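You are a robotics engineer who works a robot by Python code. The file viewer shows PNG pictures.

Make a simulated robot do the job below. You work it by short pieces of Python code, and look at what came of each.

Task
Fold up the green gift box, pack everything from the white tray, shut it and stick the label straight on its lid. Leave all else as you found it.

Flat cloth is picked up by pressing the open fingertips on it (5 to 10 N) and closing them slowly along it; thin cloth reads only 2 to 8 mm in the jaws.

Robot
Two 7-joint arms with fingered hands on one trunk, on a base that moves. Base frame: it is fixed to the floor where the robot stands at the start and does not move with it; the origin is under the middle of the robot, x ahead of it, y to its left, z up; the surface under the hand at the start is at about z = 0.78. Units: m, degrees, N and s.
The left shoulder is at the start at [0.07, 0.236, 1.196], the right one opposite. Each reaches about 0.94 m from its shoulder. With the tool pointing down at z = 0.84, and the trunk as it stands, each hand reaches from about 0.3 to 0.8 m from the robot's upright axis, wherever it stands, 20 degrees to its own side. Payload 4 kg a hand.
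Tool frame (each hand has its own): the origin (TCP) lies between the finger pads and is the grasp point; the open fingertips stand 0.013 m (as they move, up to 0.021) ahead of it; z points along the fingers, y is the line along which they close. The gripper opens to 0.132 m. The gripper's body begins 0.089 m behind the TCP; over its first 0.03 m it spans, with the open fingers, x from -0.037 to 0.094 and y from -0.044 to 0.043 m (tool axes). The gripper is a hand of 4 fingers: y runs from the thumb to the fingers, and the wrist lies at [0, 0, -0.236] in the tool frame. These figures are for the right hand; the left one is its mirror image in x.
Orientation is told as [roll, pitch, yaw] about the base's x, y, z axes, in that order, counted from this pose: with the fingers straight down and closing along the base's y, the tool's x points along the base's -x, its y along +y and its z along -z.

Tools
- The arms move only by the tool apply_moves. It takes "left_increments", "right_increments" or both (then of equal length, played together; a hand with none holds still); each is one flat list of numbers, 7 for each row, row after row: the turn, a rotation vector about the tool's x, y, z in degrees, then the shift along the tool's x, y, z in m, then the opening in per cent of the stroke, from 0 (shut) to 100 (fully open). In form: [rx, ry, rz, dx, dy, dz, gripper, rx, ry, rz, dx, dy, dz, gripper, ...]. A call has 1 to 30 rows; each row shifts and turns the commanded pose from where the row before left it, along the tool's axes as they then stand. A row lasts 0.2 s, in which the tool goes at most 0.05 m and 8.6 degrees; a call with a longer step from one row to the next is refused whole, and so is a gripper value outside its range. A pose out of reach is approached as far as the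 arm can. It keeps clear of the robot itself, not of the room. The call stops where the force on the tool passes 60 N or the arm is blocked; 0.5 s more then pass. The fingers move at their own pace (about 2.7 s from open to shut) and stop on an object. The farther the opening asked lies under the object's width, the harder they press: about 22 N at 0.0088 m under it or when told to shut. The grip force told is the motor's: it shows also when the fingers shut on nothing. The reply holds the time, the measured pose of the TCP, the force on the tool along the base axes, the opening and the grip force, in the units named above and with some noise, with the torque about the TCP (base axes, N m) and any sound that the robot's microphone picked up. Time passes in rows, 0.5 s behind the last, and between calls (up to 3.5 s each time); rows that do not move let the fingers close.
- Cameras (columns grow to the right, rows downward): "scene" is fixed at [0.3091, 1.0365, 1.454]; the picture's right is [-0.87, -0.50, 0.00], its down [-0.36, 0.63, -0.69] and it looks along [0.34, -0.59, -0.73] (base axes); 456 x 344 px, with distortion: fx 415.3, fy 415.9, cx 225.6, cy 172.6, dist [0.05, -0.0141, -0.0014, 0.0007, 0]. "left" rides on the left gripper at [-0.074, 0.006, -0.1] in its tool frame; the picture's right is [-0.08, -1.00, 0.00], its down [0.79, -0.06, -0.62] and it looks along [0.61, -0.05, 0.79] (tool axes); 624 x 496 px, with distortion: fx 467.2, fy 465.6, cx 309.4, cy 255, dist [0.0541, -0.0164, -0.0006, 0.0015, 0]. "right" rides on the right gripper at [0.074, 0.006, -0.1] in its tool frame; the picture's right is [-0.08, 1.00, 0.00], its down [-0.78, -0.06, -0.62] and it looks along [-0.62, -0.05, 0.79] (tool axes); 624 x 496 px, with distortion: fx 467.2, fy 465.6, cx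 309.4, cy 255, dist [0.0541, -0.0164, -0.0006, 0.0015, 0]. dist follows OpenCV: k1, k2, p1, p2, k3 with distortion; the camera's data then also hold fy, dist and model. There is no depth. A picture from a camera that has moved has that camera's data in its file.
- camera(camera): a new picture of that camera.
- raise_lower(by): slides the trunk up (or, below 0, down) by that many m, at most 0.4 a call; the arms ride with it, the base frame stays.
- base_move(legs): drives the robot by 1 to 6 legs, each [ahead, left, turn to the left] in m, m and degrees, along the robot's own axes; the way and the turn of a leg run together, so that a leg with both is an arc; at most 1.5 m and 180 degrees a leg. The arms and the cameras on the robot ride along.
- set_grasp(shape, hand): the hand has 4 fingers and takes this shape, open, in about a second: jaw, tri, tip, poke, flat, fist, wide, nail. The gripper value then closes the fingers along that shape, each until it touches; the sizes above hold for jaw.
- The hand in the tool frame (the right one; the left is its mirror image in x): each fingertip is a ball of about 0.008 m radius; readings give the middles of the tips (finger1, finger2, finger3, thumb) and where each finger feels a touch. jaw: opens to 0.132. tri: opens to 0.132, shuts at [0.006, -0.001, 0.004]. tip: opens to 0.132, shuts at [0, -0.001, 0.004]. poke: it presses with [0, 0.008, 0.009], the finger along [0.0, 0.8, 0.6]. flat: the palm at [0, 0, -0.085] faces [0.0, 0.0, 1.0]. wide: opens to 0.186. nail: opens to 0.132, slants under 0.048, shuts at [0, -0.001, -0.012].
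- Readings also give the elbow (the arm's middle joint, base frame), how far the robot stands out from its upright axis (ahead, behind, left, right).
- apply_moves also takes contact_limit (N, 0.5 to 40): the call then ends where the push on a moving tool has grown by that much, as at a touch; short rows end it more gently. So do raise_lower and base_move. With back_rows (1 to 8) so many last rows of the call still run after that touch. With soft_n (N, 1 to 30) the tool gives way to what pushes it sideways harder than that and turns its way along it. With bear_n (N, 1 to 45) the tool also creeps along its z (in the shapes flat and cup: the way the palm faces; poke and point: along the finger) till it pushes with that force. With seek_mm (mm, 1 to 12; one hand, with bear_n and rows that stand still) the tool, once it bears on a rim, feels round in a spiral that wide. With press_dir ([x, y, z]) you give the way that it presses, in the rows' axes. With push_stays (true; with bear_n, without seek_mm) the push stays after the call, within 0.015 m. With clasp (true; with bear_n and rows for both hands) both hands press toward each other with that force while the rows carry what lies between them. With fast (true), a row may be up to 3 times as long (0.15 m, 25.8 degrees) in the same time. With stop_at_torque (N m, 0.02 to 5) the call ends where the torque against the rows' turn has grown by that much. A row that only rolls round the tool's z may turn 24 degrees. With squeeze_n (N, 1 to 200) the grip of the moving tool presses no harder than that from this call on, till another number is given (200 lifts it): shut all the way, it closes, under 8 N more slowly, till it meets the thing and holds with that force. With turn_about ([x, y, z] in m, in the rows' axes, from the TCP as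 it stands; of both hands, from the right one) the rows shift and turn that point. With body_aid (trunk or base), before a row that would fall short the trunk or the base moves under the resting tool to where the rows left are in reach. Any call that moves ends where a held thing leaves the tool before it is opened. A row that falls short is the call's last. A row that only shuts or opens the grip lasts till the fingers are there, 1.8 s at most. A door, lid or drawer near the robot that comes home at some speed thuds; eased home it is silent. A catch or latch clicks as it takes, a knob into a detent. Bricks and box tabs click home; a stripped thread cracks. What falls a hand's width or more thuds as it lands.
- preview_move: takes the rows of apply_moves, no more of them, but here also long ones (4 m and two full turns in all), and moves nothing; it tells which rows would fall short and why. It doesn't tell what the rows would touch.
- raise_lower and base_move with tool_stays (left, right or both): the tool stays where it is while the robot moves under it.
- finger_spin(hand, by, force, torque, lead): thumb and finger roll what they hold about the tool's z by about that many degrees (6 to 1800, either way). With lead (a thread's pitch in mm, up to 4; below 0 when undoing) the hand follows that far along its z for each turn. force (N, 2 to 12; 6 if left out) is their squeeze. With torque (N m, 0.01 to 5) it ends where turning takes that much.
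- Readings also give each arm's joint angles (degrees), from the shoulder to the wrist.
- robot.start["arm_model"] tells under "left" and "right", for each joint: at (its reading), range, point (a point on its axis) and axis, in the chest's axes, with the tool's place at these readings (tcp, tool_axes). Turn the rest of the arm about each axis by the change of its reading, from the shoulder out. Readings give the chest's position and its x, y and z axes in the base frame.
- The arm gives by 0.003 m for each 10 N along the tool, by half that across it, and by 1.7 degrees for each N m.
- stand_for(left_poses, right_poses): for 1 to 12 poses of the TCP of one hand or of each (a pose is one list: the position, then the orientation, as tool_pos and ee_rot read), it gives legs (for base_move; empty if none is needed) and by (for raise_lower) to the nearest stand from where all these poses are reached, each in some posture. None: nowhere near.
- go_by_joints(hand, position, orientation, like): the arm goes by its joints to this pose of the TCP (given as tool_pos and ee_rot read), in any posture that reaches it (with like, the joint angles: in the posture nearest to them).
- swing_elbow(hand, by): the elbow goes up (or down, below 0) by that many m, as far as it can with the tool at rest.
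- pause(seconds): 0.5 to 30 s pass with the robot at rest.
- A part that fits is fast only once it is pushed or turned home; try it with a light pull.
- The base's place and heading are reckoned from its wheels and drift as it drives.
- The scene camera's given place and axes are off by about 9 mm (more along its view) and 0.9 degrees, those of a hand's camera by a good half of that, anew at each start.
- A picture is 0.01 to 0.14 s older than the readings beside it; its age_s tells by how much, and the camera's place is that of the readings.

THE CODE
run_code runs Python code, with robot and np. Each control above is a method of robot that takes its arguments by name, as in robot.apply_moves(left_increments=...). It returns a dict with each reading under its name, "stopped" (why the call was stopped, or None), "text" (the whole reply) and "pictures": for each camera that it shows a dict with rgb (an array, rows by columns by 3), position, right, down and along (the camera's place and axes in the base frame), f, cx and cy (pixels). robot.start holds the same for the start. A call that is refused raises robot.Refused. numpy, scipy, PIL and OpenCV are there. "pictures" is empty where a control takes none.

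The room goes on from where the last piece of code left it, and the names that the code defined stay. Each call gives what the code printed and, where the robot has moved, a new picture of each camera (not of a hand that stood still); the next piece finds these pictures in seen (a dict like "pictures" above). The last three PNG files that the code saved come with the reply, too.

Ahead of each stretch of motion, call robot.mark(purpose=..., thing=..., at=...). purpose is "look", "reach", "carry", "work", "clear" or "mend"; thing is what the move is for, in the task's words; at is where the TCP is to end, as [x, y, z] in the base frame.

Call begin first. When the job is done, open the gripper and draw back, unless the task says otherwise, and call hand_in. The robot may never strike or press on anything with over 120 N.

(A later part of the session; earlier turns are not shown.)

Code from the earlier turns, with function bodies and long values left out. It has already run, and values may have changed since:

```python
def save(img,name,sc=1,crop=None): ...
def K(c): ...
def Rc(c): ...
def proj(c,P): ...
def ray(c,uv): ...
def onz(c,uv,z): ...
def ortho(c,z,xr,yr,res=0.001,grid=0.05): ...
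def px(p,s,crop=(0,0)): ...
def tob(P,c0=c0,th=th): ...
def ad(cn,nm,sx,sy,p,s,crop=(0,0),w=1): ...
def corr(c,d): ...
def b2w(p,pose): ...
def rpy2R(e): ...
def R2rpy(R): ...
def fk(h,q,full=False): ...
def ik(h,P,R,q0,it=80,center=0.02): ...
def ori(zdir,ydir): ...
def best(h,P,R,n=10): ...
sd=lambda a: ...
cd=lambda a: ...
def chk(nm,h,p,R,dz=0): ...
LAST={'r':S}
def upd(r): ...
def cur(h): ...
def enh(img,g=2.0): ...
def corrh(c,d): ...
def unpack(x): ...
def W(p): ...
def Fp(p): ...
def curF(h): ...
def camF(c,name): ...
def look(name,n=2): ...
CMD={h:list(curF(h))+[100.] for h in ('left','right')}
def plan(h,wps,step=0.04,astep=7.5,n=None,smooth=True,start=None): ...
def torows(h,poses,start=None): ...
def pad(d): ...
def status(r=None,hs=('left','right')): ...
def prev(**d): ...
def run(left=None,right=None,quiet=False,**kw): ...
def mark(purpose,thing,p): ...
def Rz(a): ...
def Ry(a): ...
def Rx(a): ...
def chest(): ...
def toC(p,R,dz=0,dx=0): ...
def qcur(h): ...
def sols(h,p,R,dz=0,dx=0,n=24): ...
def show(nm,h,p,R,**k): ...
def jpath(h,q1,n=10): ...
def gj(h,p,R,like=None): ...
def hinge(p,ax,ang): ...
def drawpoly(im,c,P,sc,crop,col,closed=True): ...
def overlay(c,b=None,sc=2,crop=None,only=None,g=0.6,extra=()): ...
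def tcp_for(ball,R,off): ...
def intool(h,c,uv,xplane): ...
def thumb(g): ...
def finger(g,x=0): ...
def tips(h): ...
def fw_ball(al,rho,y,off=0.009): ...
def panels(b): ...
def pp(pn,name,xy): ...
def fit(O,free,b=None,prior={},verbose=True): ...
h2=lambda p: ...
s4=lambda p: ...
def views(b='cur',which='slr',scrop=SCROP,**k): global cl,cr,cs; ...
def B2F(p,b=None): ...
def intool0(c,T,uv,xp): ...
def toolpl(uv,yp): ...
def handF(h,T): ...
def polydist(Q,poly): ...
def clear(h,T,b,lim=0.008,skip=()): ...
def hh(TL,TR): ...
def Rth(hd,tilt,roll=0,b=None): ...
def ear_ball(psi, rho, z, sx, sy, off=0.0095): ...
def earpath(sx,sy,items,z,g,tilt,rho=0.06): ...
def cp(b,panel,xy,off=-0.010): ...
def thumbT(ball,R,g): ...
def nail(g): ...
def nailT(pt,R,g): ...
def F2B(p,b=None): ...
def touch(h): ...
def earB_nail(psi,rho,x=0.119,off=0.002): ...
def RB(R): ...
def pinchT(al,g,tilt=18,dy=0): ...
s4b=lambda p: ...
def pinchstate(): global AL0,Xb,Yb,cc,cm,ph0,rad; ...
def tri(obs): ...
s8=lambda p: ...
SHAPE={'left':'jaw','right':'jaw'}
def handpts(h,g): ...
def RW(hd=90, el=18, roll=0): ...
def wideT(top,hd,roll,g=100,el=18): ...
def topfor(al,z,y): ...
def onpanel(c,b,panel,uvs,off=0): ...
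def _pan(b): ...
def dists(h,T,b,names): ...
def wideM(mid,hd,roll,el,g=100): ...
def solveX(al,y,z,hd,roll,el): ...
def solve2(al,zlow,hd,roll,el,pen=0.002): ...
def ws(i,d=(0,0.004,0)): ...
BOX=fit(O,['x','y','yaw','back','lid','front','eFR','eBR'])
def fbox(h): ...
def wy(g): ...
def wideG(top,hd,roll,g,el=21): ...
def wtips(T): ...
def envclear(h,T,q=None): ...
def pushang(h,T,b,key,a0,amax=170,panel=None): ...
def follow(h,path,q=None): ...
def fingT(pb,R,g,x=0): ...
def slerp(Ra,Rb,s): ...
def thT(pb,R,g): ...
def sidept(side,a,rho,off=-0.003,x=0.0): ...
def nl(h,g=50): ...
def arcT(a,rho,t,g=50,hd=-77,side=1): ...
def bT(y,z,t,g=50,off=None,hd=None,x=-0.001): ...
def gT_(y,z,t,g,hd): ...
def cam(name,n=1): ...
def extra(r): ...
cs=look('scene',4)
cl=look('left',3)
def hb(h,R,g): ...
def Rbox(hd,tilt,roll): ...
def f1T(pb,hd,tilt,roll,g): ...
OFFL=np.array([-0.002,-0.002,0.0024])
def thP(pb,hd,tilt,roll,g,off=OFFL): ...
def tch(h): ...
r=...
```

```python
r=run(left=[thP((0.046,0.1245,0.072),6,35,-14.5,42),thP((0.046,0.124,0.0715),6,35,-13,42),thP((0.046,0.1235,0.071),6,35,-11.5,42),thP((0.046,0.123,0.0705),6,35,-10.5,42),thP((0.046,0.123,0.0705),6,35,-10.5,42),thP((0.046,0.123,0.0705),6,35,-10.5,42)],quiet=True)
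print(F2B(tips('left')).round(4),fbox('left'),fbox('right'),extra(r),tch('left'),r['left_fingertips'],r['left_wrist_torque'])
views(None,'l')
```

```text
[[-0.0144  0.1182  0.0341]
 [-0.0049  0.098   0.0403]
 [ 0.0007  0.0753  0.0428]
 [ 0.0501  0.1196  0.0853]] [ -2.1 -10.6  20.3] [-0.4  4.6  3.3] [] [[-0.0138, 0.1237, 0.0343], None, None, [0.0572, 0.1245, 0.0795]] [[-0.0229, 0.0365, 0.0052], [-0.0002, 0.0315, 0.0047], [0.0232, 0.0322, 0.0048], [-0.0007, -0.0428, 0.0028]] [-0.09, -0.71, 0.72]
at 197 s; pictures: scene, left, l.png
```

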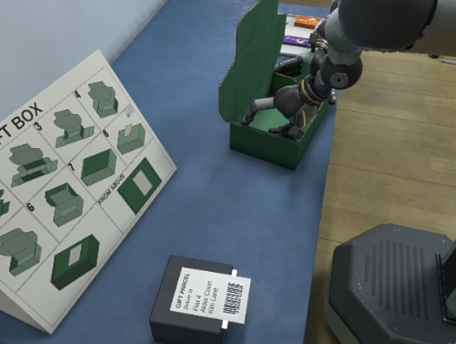

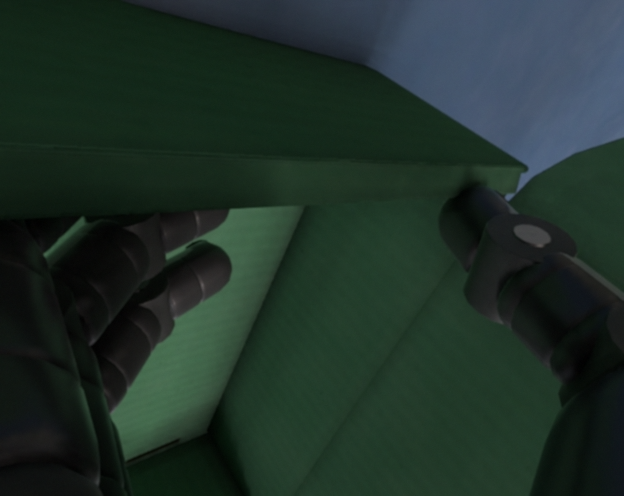

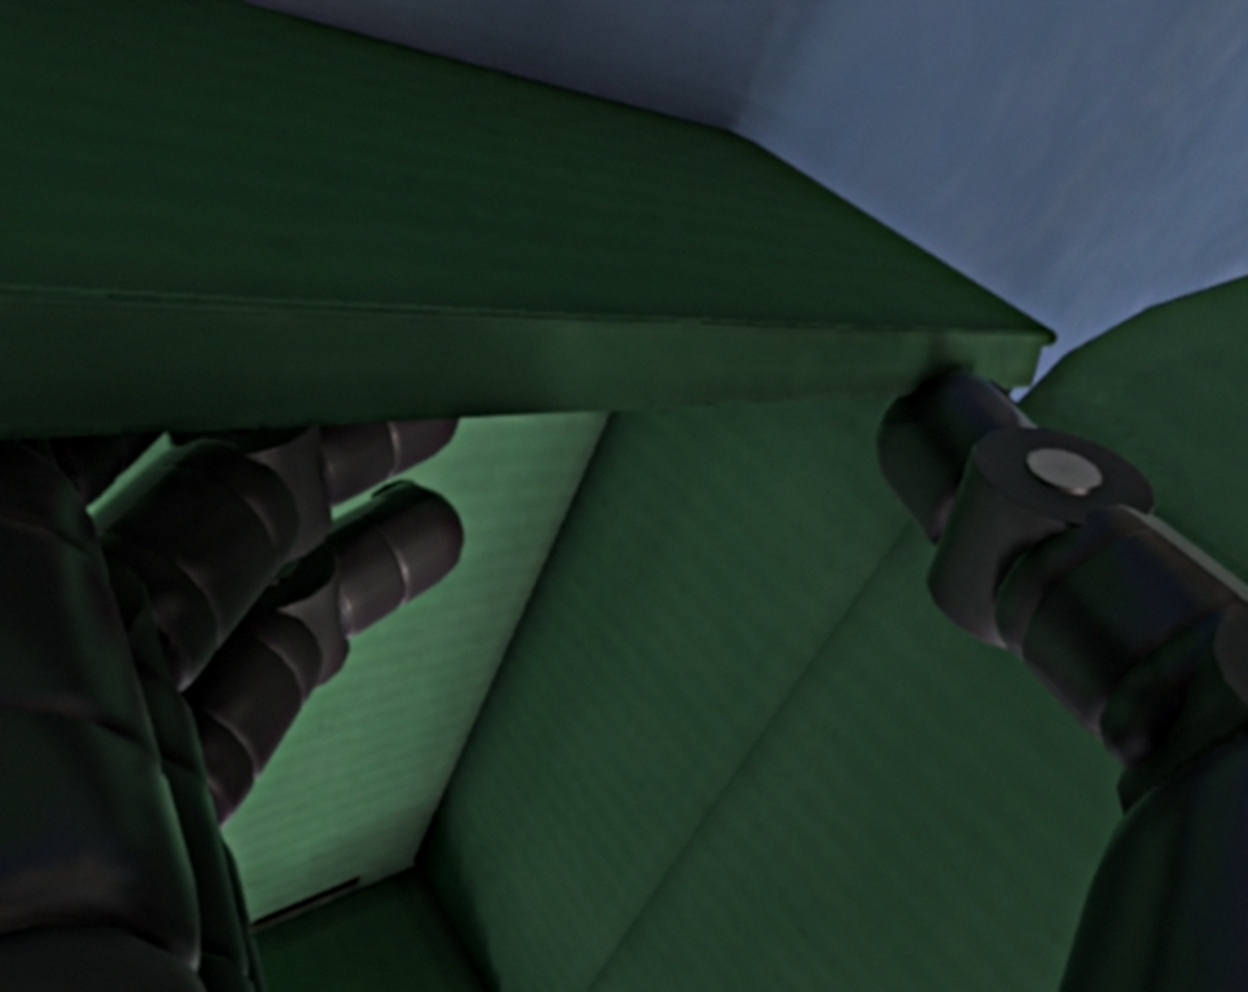

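```python
print('cam',F2B(cl['position']).round(4))
print('bottom',F2B(onz(cl,[h2((735,131)),h2((245,3))],-0.002)).round(4))
for z in (0.076,0.078,0.080):
    print(z,'outer',F2B(onz(cl,[h2((0,288)),h2((600,318)),h2((1055,336))],z)).round(4)[:,:2].tolist(),'inner',F2B(onz(cl,[h2((0,439)),h2((600,411)),h2((1030,385))],z)).round(4)[:,:2].tolist())
save(overlay(cl,None,8,(440,130,570,230),g=1.5),'l2.png'); views(BOX,'sr')
```

```text
cam [-0.0657  0.1682  0.1334]
bottom [[ 0.0871  0.1326 -0.002 ]
 [-0.0116  0.1345 -0.002 ]]
0.076 outer [[-0.0543, 0.1357], [-0.0079, 0.1347], [0.0897, 0.1327]] inner [[-0.0543, 0.1248], [-0.003, 0.124], [0.0935, 0.1232]]
0.078 outer [[-0.0547, 0.1368], [-0.0099, 0.1359], [0.0842, 0.134]] inner [[-0.0547, 0.1263], [-0.0052, 0.1256], [0.0879, 0.1248]]
0.08 outer [[-0.0551, 0.1379], [-0.0119, 0.1371], [0.0788, 0.1352]] inner [[-0.0551, 0.1278], [-0.0073, 0.1271], [0.0824, 0.1263]]
at 197 s; pictures: l2.png, s.png, r.png
```

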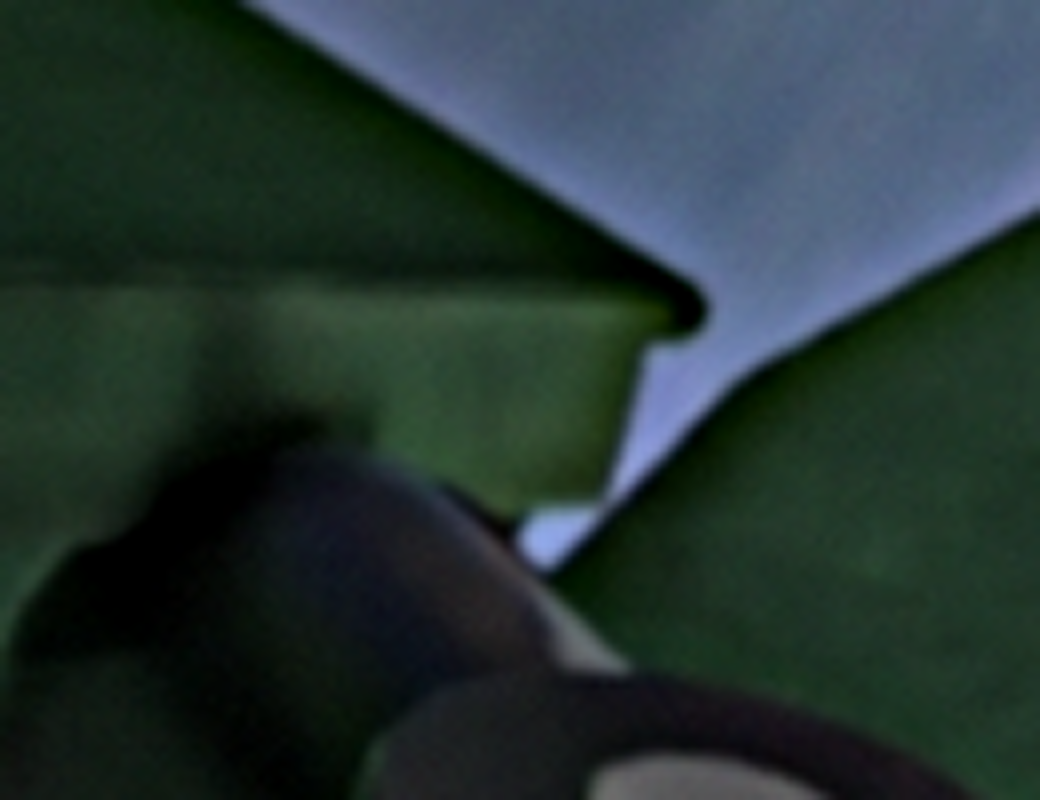

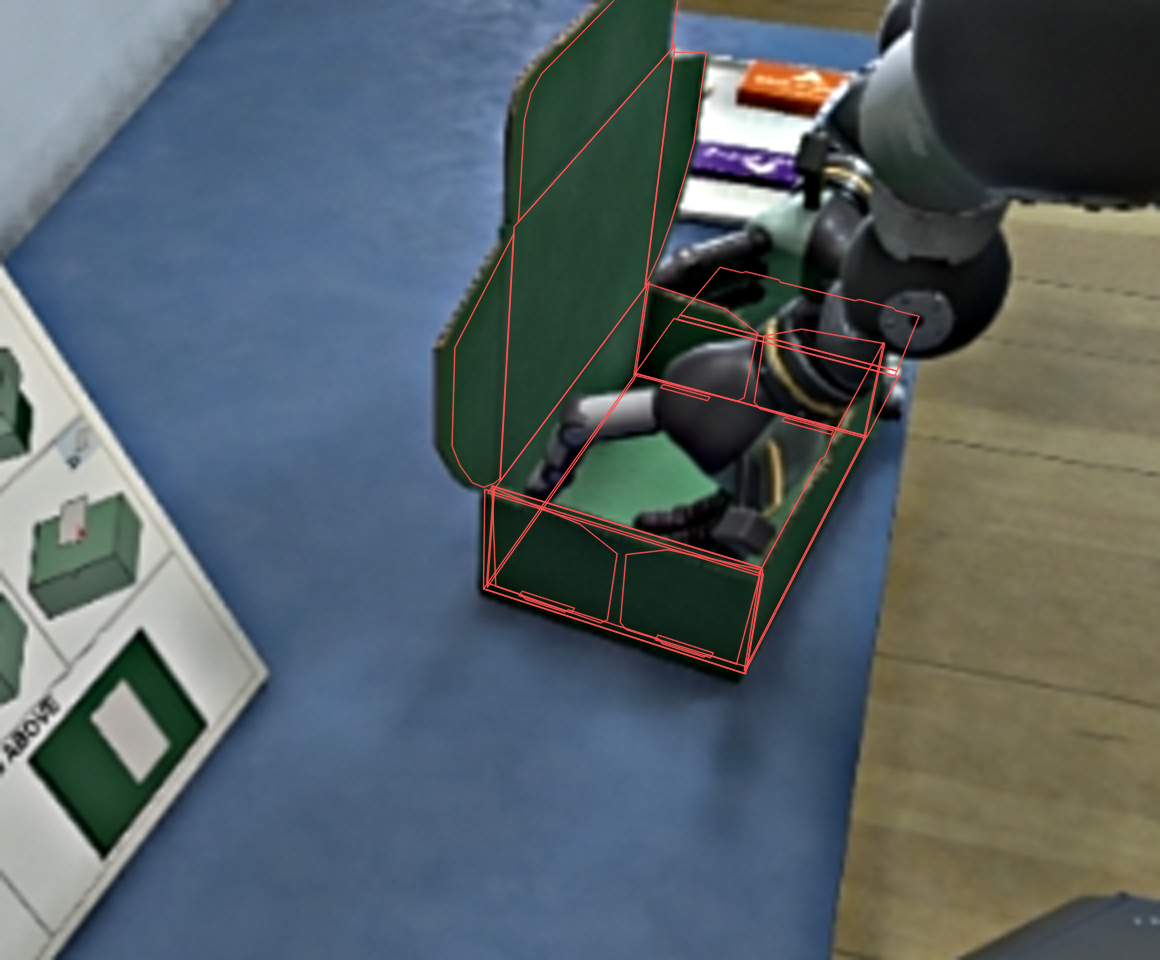

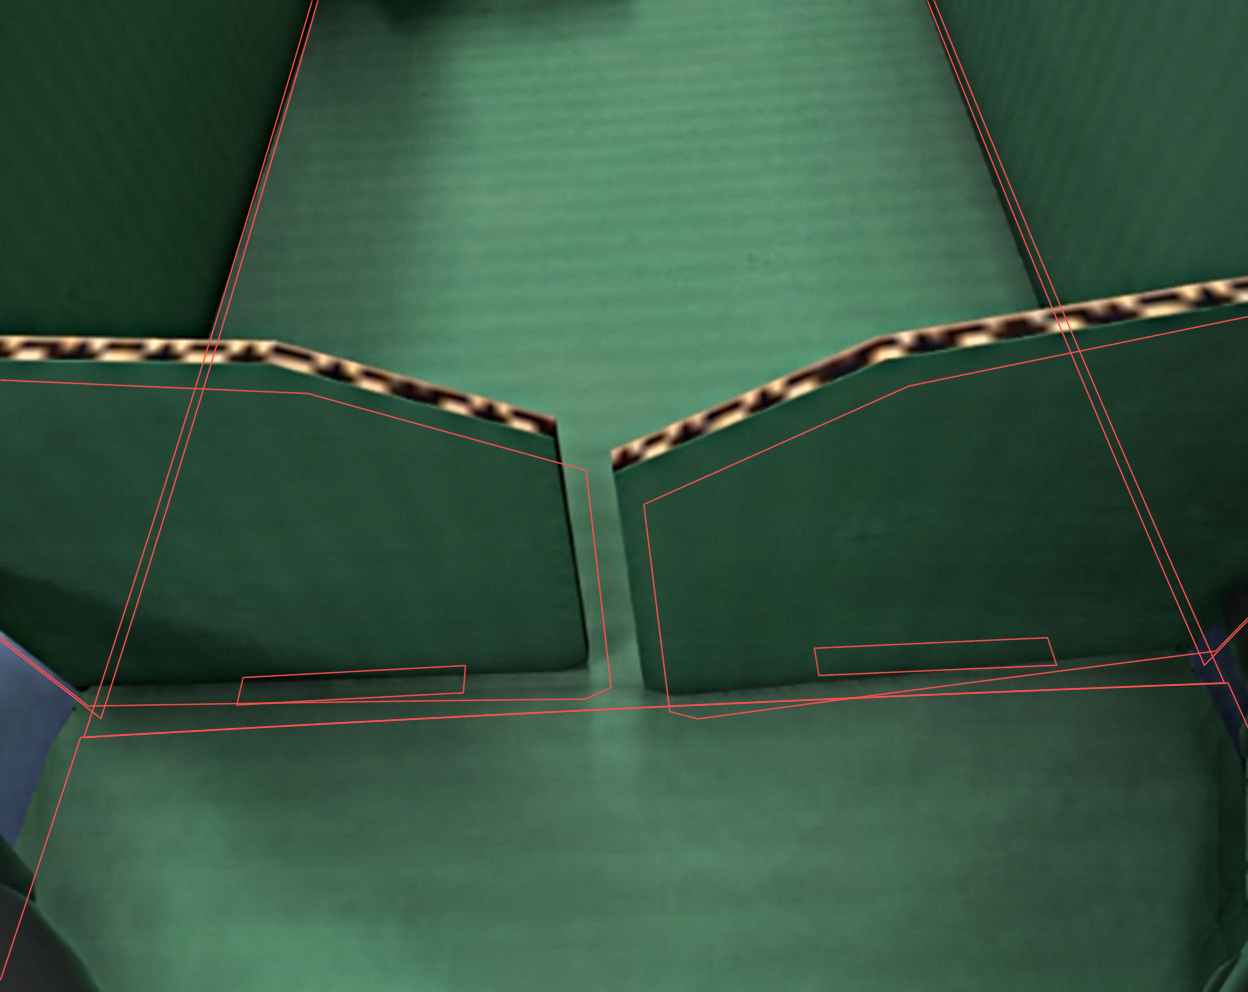

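```python
L=[thP((0.047,0.1235,0.077),6,35,-13,42),thP((0.049,0.1245,0.085),6,35,-16,42),thP((0.050,0.1265,0.091),6,35,-18,42),thP((0.050,0.129,0.091),6,35,-19,42),thP((0.050,0.129,0.088),6,35,-19,42),thP((0.0495,0.129,0.085),6,35,-19,42),thP((0.049,0.129,0.083),6,35,-19,42)]
mark('mend','top of the left inner wall',L[-1][0])
r=run(left=L,quiet=True)
print(F2B(tips('left')).round(4),fbox('left'),fbox('right'),extra(r),tch('left'),r['left_fingertips'],r['right_touch'])
views(None,'l')
```

```text
[[-0.0111  0.1206  0.0413]
 [ 0.0004  0.1018  0.0488]
 [ 0.0084  0.0802  0.0529]
 [ 0.0493  0.1287  0.0876]] [-1.1 -4.5 10.4] [0.  4.1 4.7] [] [[-0.0107, 0.1264, 0.0407], None, None, [0.0491, 0.1291, 0.0797]] [[-0.0229, 0.0365, 0.0052], [-0.0002, 0.0315, 0.0047], [0.0232, 0.0322, 0.0048], [0.0004, -0.0364, 0.0027]] [[0.024, 0.0799, -0.017], [0.0, 0.0799, -0.0099], [-0.0225, 0.0809, -0.0036], [0.0001, -0.0859, -0.0094]]
at 199 s; pictures: scene, right, left, l.png
```

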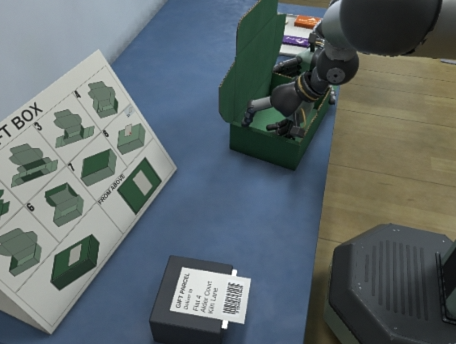

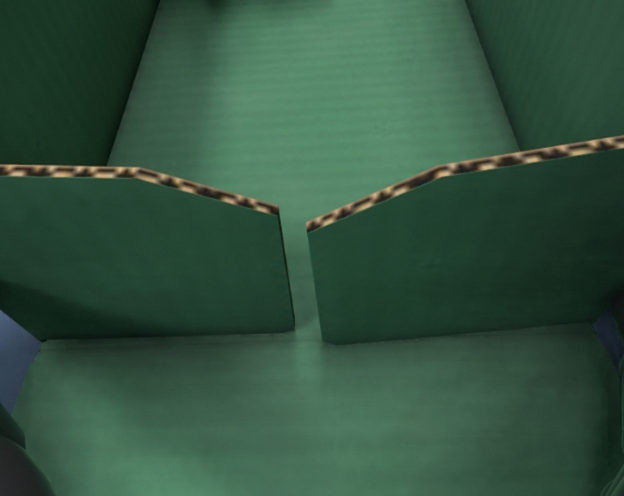

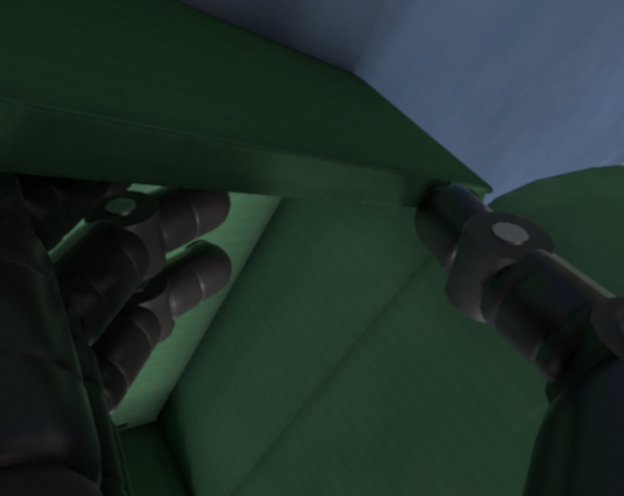

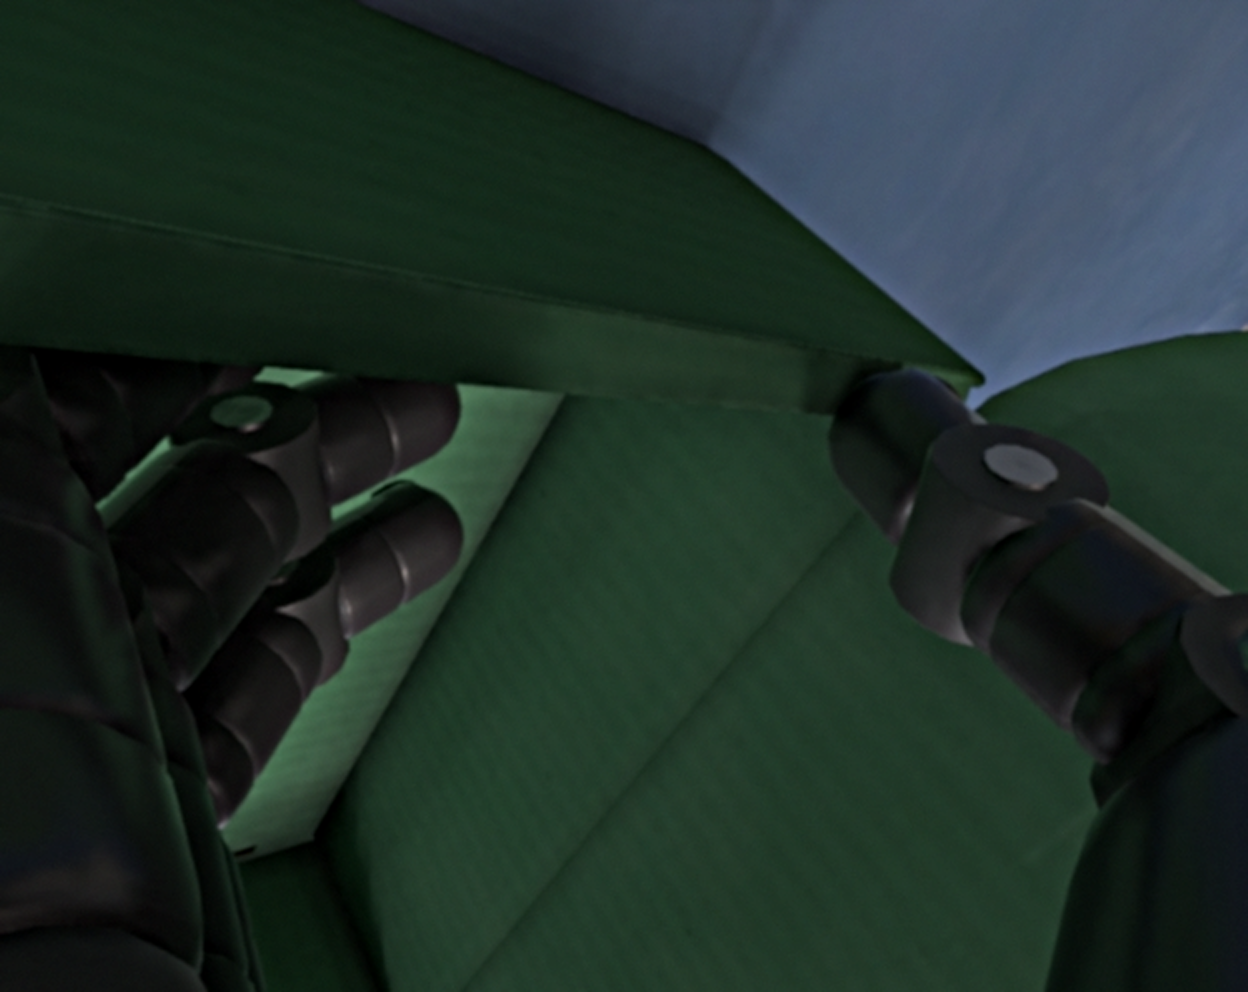

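```python
pr,Rr,g=CMD['right']
mark('work','top of the left inner wall',CMD['left'][0]-[0,0,0.008])
r=run(right=[(pr+[0,0,0.0015],Rr,0),(pr+[0,0,0.002],Rr,96),(pr+[0,0,0.002],Rr,98),(pr+[0,0,0.002],Rr,98),(pr+[0,0,0.002],Rr,98)],quiet=True)
print(F2B(tips('left')).round(4),fbox('left'),fbox('right'),extra(r),tch('left'),tch('right'))
views(BOX,'lr')
```

```text
[[-0.0107  0.1206  0.0433]
 [ 0.0002  0.1012  0.0497]
 [ 0.0082  0.0795  0.0537]
 [ 0.0491  0.1277  0.0887]] [-1.8 -1.4  9. ] [ 0.1  0.  -0. ] [] [[-0.0119, 0.1269, 0.0421], None, None, [0.0482, 0.1282, 0.0811]] None
at 201 s; pictures: scene, right, l.png, r.png
```

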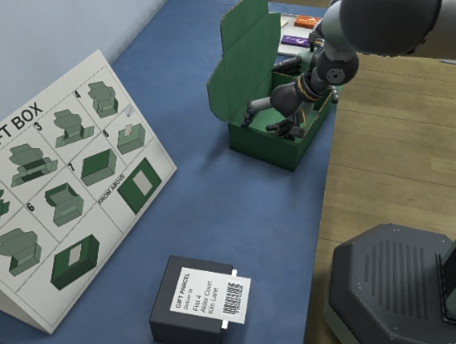

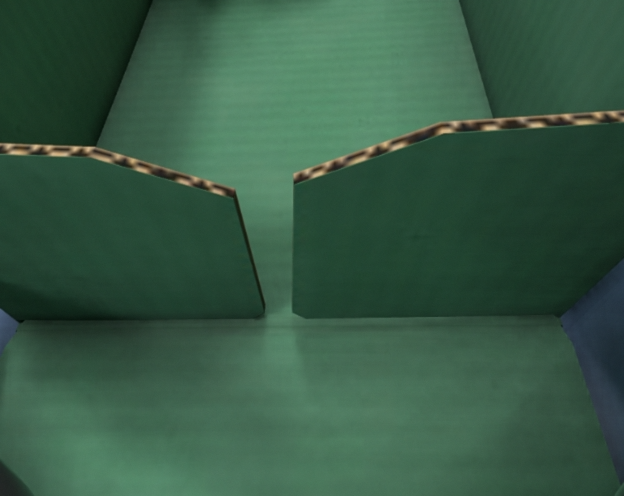

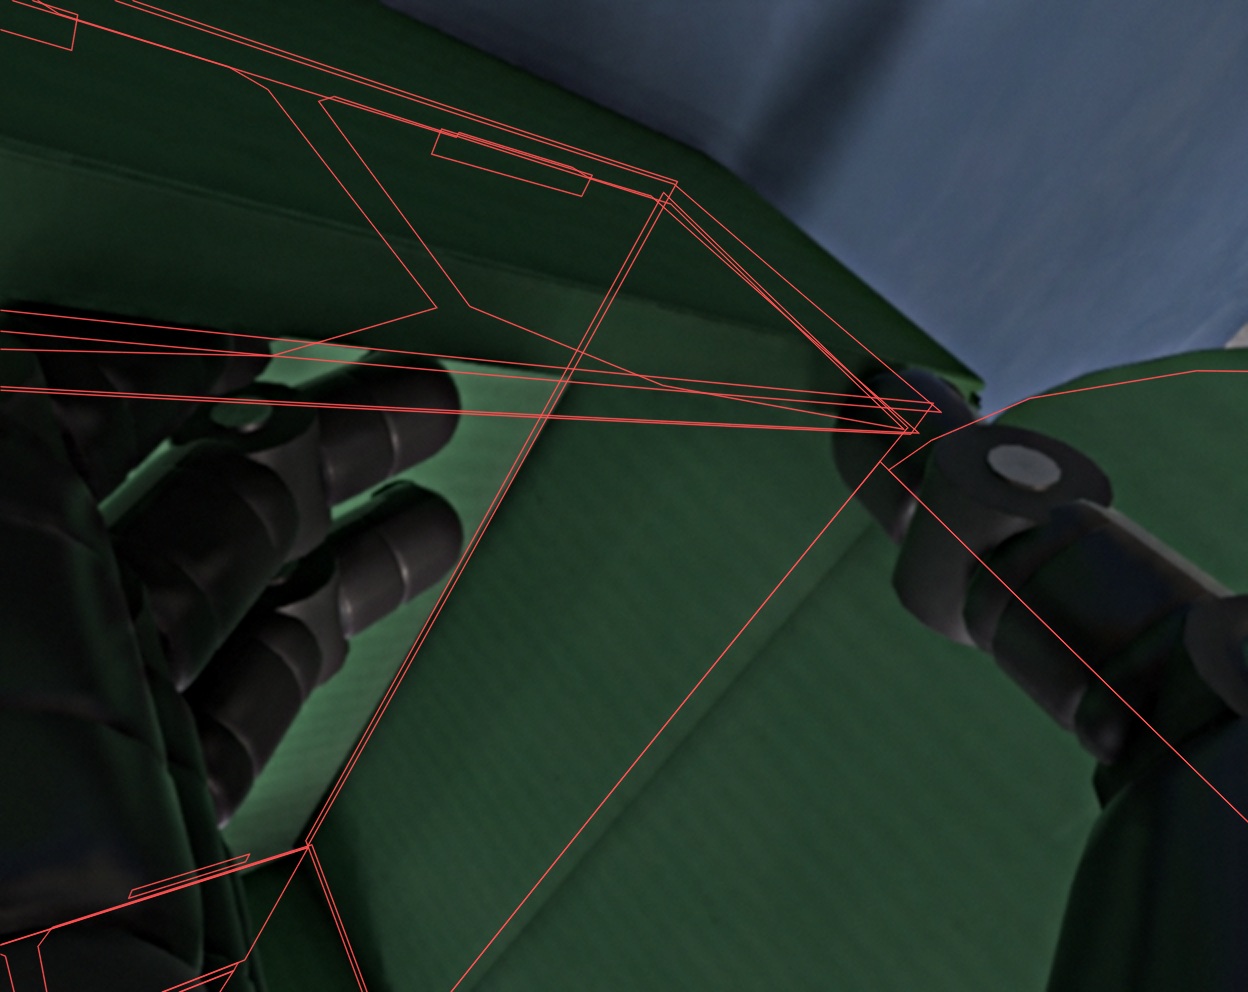

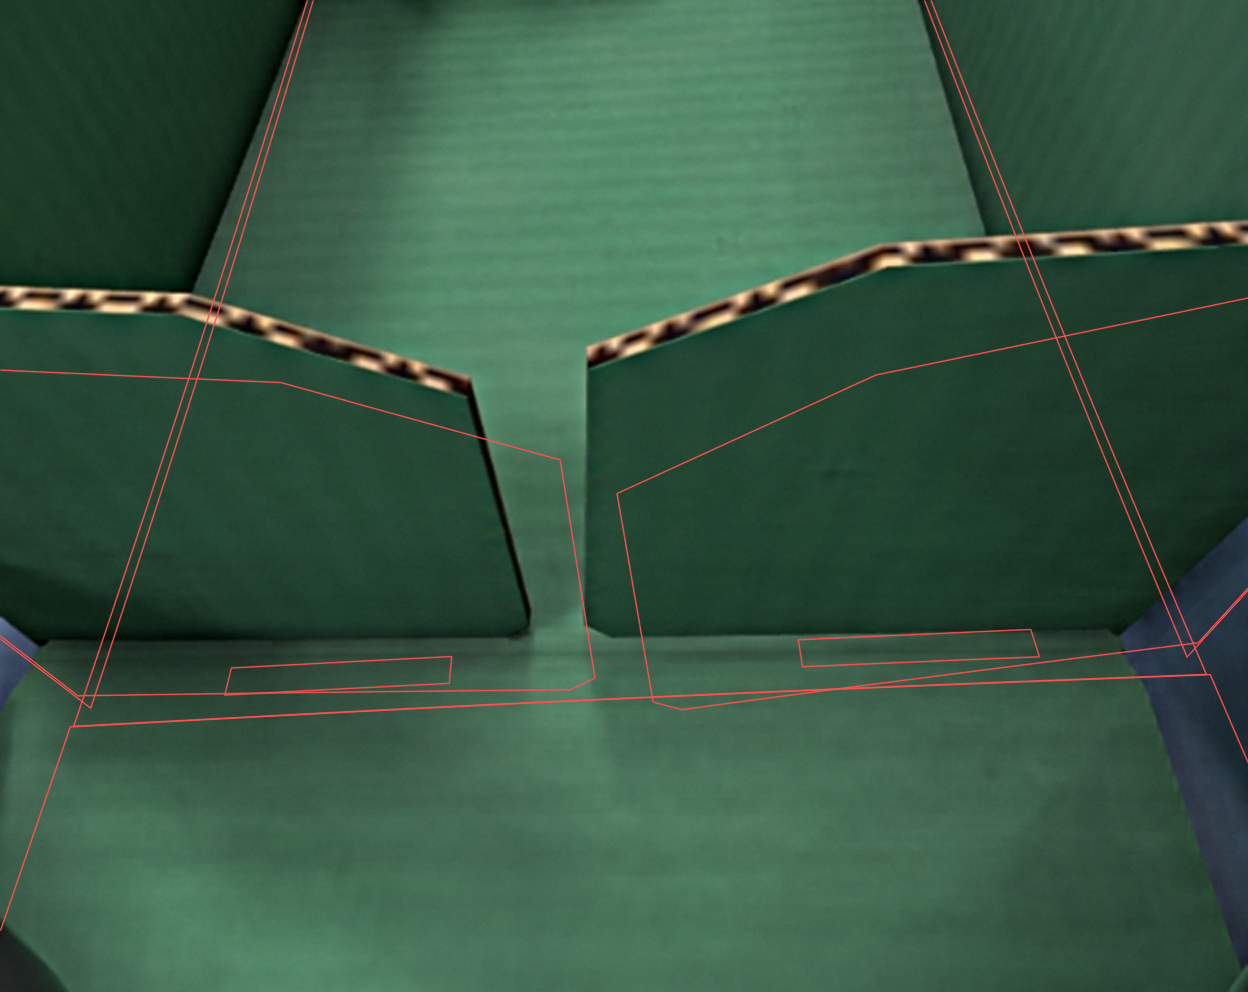

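```python
O=[(cr,'base',(-0.083,-0.1265),h2((47,646))),(cr,'base',(0.083,-0.1265),h2((1124,642))),(cr,'base',((-0.083,-0.1),(-0.083,0.1)),h2((236,185))),(cr,'base',((0.083,-0.1),(0.083,0.1)),h2((953,120))),
   (cl,'base',(0.0835,0.1285,-0.002),h2((706,152))),(cl,'base',((-0.08,0.1285,-0.002),(0.08,0.1285,-0.002)),h2((380,3))),
   (cr,'eFR',(-0.1417,-0.202),h2((469,379))),(cr,'eBR',(0.1417,-0.202),h2((587,349))),(cr,'eFR',(-0.0896,-0.202),h2((529,614))),(cr,'eBR',(0.0896,-0.202),h2((586,622)))]
BOXo=dict(BOX)
BOX.update(fit(O,['x','y','yaw','front','back','eFR','eBR'],dict(BOX,y=BOX['y']+0.009)))
Xb=Rz(BOX['yaw'])[:,0]; Yb=Rz(BOX['yaw'])[:,1]
print(F2B(tips('left')).round(4),tch('left'),F2B(tips('right')).round(3))
for z in (0.077,0.081): print(z,'outer',F2B(onz(cl,[h2((0,140)),h2((600,288)),h2((985,385))],z)).round(4)[:,:2].tolist(),'inner',F2B(onz(cl,[h2((0,300)),h2((500,368)),h2((800,405))],z)).round(4)[:,:2].tolist())
```

```text
{'x': -0.0116, 'y': 0.0203, 'yaw': -13.4, 'front': 90.5, 'back': 84.7, 'eFR': 88.8, 'eBR': 85.9} res [2.5 1.4 0.  4.5 1.9 1.5 0.7 2.5 1.6 5.7]
[[-0.0139  0.1106  0.0433]
 [-0.0019  0.0918  0.0497]
 [ 0.0073  0.0706  0.0537]
 [ 0.0455  0.1209  0.0887]] [[-0.0154, 0.1168, 0.0421], None, None, [0.0445, 0.1213, 0.0811]] [[ 0.112 -0.117  0.06 ]
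 [ 0.113 -0.125  0.038]
 [ 0.113 -0.131  0.015]
 [-0.086 -0.135  0.035]]
0.077 outer [[-0.0553, 0.1286], [-0.0068, 0.1293], [0.0855, 0.1293]] inner [[-0.0535, 0.1181], [-0.0131, 0.1188], [0.039, 0.12]]
0.081 outer [[-0.0563, 0.1305], [-0.0111, 0.1311], [0.0751, 0.1311]] inner [[-0.0547, 0.1206], [-0.0169, 0.1213], [0.0316, 0.1224]]
at 201 s; pictures: none, as the robot has not moved
```

```python
def rel(h,dp,droll=0,about=None,g=None):
    p,R,g0=CMD[h]; about=thumb(g0) if about is None else about
    R2=R@Rz(droll); return (p+R@about+RB(np.eye(3))@np.array(dp,float)-R2@about,R2,g0 if g is None else g)
L=[rel('left',(-0.0003*k,0.0003*k,-0.002*k),0.6*k) for k in (1,2,3,4,5)]; L+=[L[-1]]*2
r=run(left=L,quiet=True)
print(F2B(tips('left')).round(4),fbox('left'),extra(r),tch('left'),r['left_wrist_torque'])
views(None,'l')
```

```text
[[-0.0168  0.1141  0.0375]
 [-0.0058  0.0947  0.0435]
 [ 0.0024  0.073   0.0469]
 [ 0.0449  0.1212  0.086 ]] [-4.9 -2.3 21.1] [] [[-0.0161, 0.1208, 0.0361], None, None, [0.0444, 0.1223, 0.0796]] [0.36, -0.69, 0.1]
at 203 s; pictures: scene, left, l.png
```

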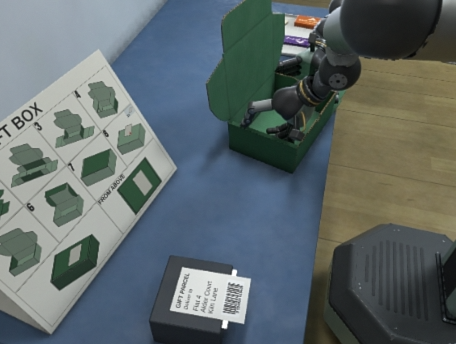

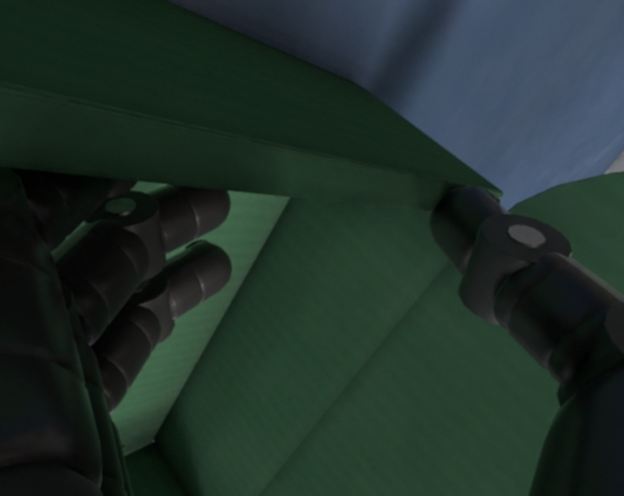

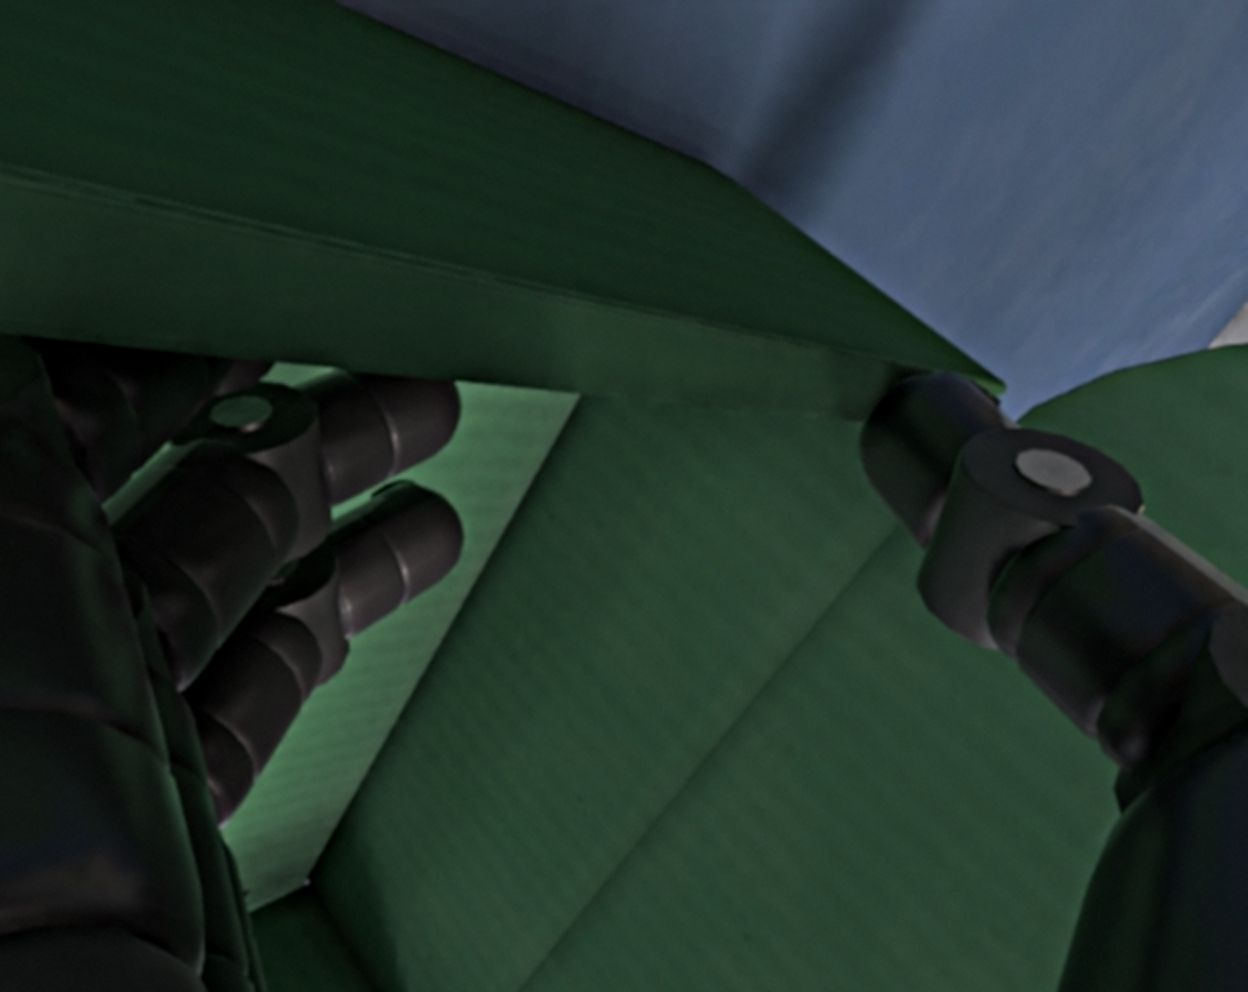

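```python
views(None,'r')
cl=look('left',2)
O=[(cl,'base',(0.0835,0.1285,-0.002),h2((718,168))),(cl,'base',((-0.08,0.1285,-0.002),(0.08,0.1285,-0.002)),h2((340,3))),(cl,'base',((0.083,-0.1),(0.083,0.1)),h2((578,396))),(cl,'base',(0.083,-0.1232),h2((312,880)))]
BOX.update(fit(O,['x','y','yaw'],BOX)); Xb=Rz(BOX['yaw'])[:,0]; Yb=Rz(BOX['yaw'])[:,1]
print(F2B(tips('left')).round(4),tch('left'),F2B(tips('right')).round(3))
RHR=Rth(165,-8)@np.eye(3)
print((Rz(-BOX['yaw'])@RHR).round(2))
for hd,t in ((165,-8),(165,0),(150,0),(135,5)):
    show('%d %d'%(hd,t),'right',B2F((0,-0.025,0.015)),Rth(hd,t))
```

```text
{'x': -0.0127, 'y': 0.0241, 'yaw': -15.5} res [2.  0.2 4.4 4.2]
[[-0.0188  0.1101  0.0375]
 [-0.0071  0.091   0.0435]
 [ 0.0018  0.0696  0.0469]
 [ 0.0425  0.1194  0.086 ]] [[-0.0184, 0.1168, 0.0361], None, None, [0.042, 0.1205, 0.0796]] [[ 0.116 -0.118  0.061]
 [ 0.118 -0.125  0.04 ]
 [ 0.118 -0.131  0.017]
 [-0.081 -0.142  0.037]]
[[-0.26 -0.96  0.13]
 [-0.97  0.26 -0.04]
 [ 0.   -0.14 -0.99]]
165 -8 right
   m 15 [98, 3, -115, 93, -69, 0, 29] elbow [-0.11 -0.23  0.44]
165 0 right
   m 16 [96, 7, -113, 89, -68, 6, 23] elbow [-0.1  -0.25  0.43]
150 0 right
   m 16 [96, 7, -113, 89, -68, 6, 38] elbow [-0.1  -0.25  0.43]
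135 5 right
   m 17 [94, 11, -110, 89, -67, 7, 49] elbow [-0.11 -0.27  0.42]
at 203 s; pictures: r.png
```

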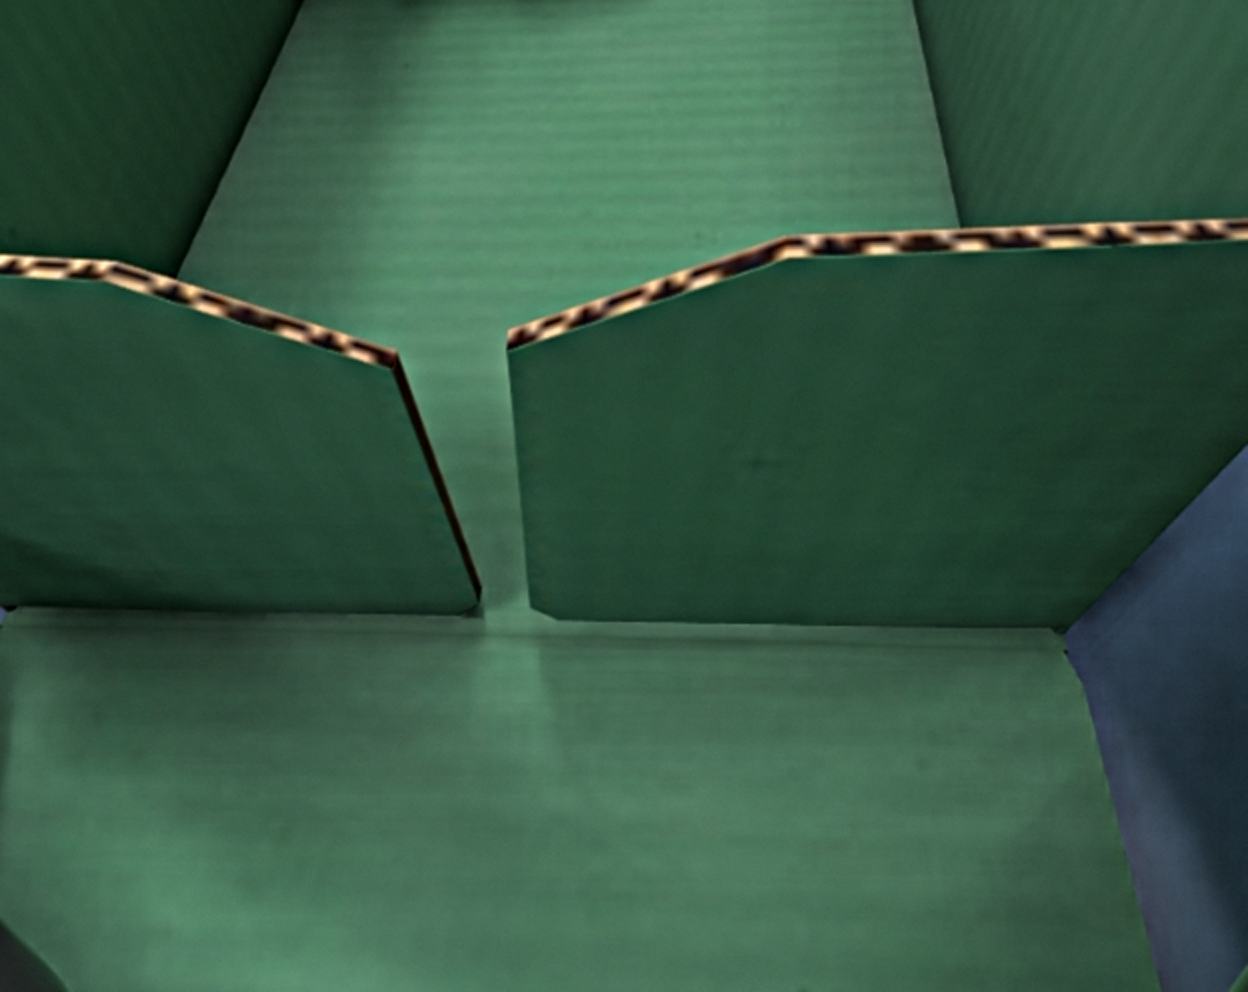

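```python
pr,Rr=curF('right'); CMD['right']=[pr,Rr,98]; print(F2B(pr).round(3))
T=(B2F((0.006,-0.162,0.05)),RW(92,22,0),100)
mark('clear','front and back walls of the gift box',T[0])
r=run(right=plan('right',[(pr-Yb*0.012+[0,0,0.003],Rr,100),T],step=0.015),quiet=True)
r=upd(robot.set_grasp(shape='jaw',hand='right')); SHAPE['right']='jaw'; print(extra(r),r['right_width'],fbox('left'))
CMD['right']=list(curF('right'))+[100]; CH=chest()
RHR=Rth(160,0)
K_=[(B2F((0.0,-0.165,0.095)),slerp(T[1],Rth(100,45),0.45),0),(B2F((-0.005,-0.135,0.125)),Rth(105,40),0),(B2F((-0.003,-0.07,0.11)),Rth(140,14),0),(B2F((0,-0.032,0.06)),Rth(157,2),0),(B2F((0,-0.028,0.028)),RHR,0)]
tr=plan('right',K_,step=0.03,astep=8)
for i,(T,(q,e,a)) in enumerate(zip(tr,follow('right',tr))):
    T=(T[0],T[1],max(0,100-7*i)); print(i,F2B(T[0]).round(3),clear('right',T,BOX,0.012),hh(CMD['left'],T),q.round().astype(int).tolist())
prev(right=tr)
```

```text
[ 0.017 -0.121  0.034]
[] 0.1318 [-6.  -1.9 21.4]
0 [ 0.005 -0.163  0.059] ['eBR:f1tip 11o', 'dR:f1mid 5i'] f3prox-thtip 209 [17, 59, -33, 109, -46, 21, 121]
1 [ 0.004 -0.164  0.069] ['dR:f2mid 11i'] sidebox-f1tip 201 [20, 60, -34, 109, -48, 22, 115]
2 [ 0.002 -0.164  0.077] [] sidebox-f1tip 190 [23, 60, -36, 110, -51, 22, 110]
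3 [ 0.001 -0.165  0.085] [] sidebox-f1tip 182 [27, 61, -37, 110, -53, 22, 104]
4 [ 0.    -0.165  0.092] [] sidebox-f1tip 176 [30, 61, -39, 111, -55, 21, 98]
5 [-0.    -0.165  0.098] [] sidebox-f1tip 172 [35, 61, -42, 111, -57, 21, 92]
6 [-0.    -0.163  0.104] [] sidebox-f1tip 169 [39, 61, -44, 111, -60, 20, 86]
7 [-0.001 -0.16   0.109] [] sidebox-f1tip 166 [44, 60, -47, 112, -62, 20, 81]
8 [-0.002 -0.156  0.114] [] sidebox-f1tip 164 [48, 59, -50, 112, -64, 18, 76]
9 [-0.002 -0.151  0.119] [] sidebox-f1tip 162 [53, 59, -53, 113, -65, 17, 71]
10 [-0.003 -0.146  0.122] [] sidebox-f1tip 161 [57, 57, -57, 114, -67, 15, 66]
11 [-0.004 -0.14   0.124] [] sidebox-f2dist 158 [61, 56, -60, 115, -67, 13, 62]
12 [-0.005 -0.134  0.125] [] sidebox-f3dist 152 [66, 55, -64, 115, -69, 11, 58]
13 [-0.006 -0.125  0.124] [] sidebox-f3mid 142 [72, 50, -69, 112, -72, 12, 54]
14 [-0.005 -0.114  0.122] [] sidebox-f3mid 131 [79, 45, -76, 109, -75, 12, 51]
15 [-0.005 -0.101  0.12 ] [] sidebox-f3prox 114 [85, 39, -83, 106, -76, 13, 48]
16 [-0.004 -0.088  0.116] [] sidebox-f3prox 95 [91, 33, -89, 102, -76, 15, 44]
17 [-0.003 -0.074  0.111] [] sidebox-f3prox 76 [96, 26, -96, 99, -76, 16, 41]
18 [-0.002 -0.059  0.102] [] sidebox-f3prox 58 [99, 20, -102, 96, -74, 16, 38]
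19 [-0.001 -0.042  0.082] [] sidebox-f3prox 44 [100, 14, -107, 93, -72, 14, 34]
20 [ 0.    -0.032  0.058] [] sidebox-palm 32 [100, 9, -111, 92, -70, 11, 31]
21 [ 0.    -0.028  0.028] [] sidebox-palm 26 [98, 7, -114, 90, -68, 8, 29]
22 rows: every row is in reach
right fingertips at the last pose, as now bent (base frame): [[0.514, 0.236, 0.806], [0.522, 0.257, 0.807], [0.53, 0.279, 0.806], [0.665, 0.204, 0.808]]
at 205 s; pictures: scene, right
```

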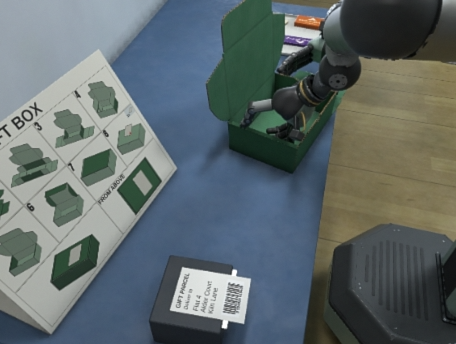

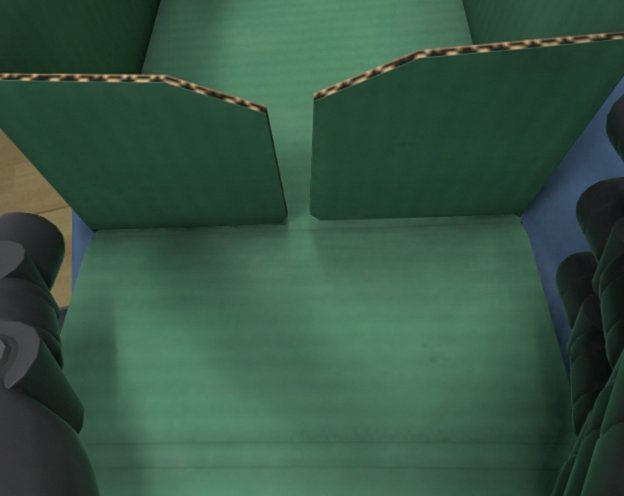

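```python
K_=[(B2F((-0.008,-0.165,0.095)),slerp(CMD['right'][1],Rth(100,45),0.45),0),(B2F((-0.008,-0.135,0.125)),Rth(105,40),0),(B2F((-0.003,-0.072,0.11)),Rth(140,14),0),(B2F((0,-0.036,0.06)),Rth(157,2),0),(B2F((0,-0.032,0.028)),RHR,0)]
tr=plan('right',K_,step=0.03,astep=8)
tr+=[(B2F((0,-0.032,z)),RHR,0) for z in (0.021,0.017,0.014,0.012,0.010)]
mark('reach','base of the gift box',tr[-1][0])
r=run(right=tr,squeeze_n=200); print(fbox('left'),fbox('right'),tch('right'))
views(BOX,'sr'); cr=look('right',4); save(overlay(cr,None,4,(150,300,470,496),g=1.0),'r2.png')
```

```text
left p [0.0286 0.1234 0.0633] err [-0.0004 -0.0011  0.0102] 1.7deg F [-2.3 -0.  19.2] w 0.0564 gf 2.1 q [106, 29, -125, 123, -55, -39, 9]
right p [-0.0205 -0.0068  0.0143] err [ 0.0007 -0.0001  0.0043] 0.3deg F [ 1.3 -1.9 10.9] w 0.0 gf 22.4 q [97, 8, -114, 92, -67, 6, 29]
t 210.9 stopped None ['left_touch: [[-0.0292, 0.0328, 0.0056], -, -, [0.0009, -0.0367, 0.0065]]', "right joints allow a turn about the tool's z of: [150.0, -220.0]"]
[-2.2 -0.6 19.2] [ 1.7 -1.5 10.9] None
at 211 s; pictures: scene, right, s.png, r.png, r2.png
```

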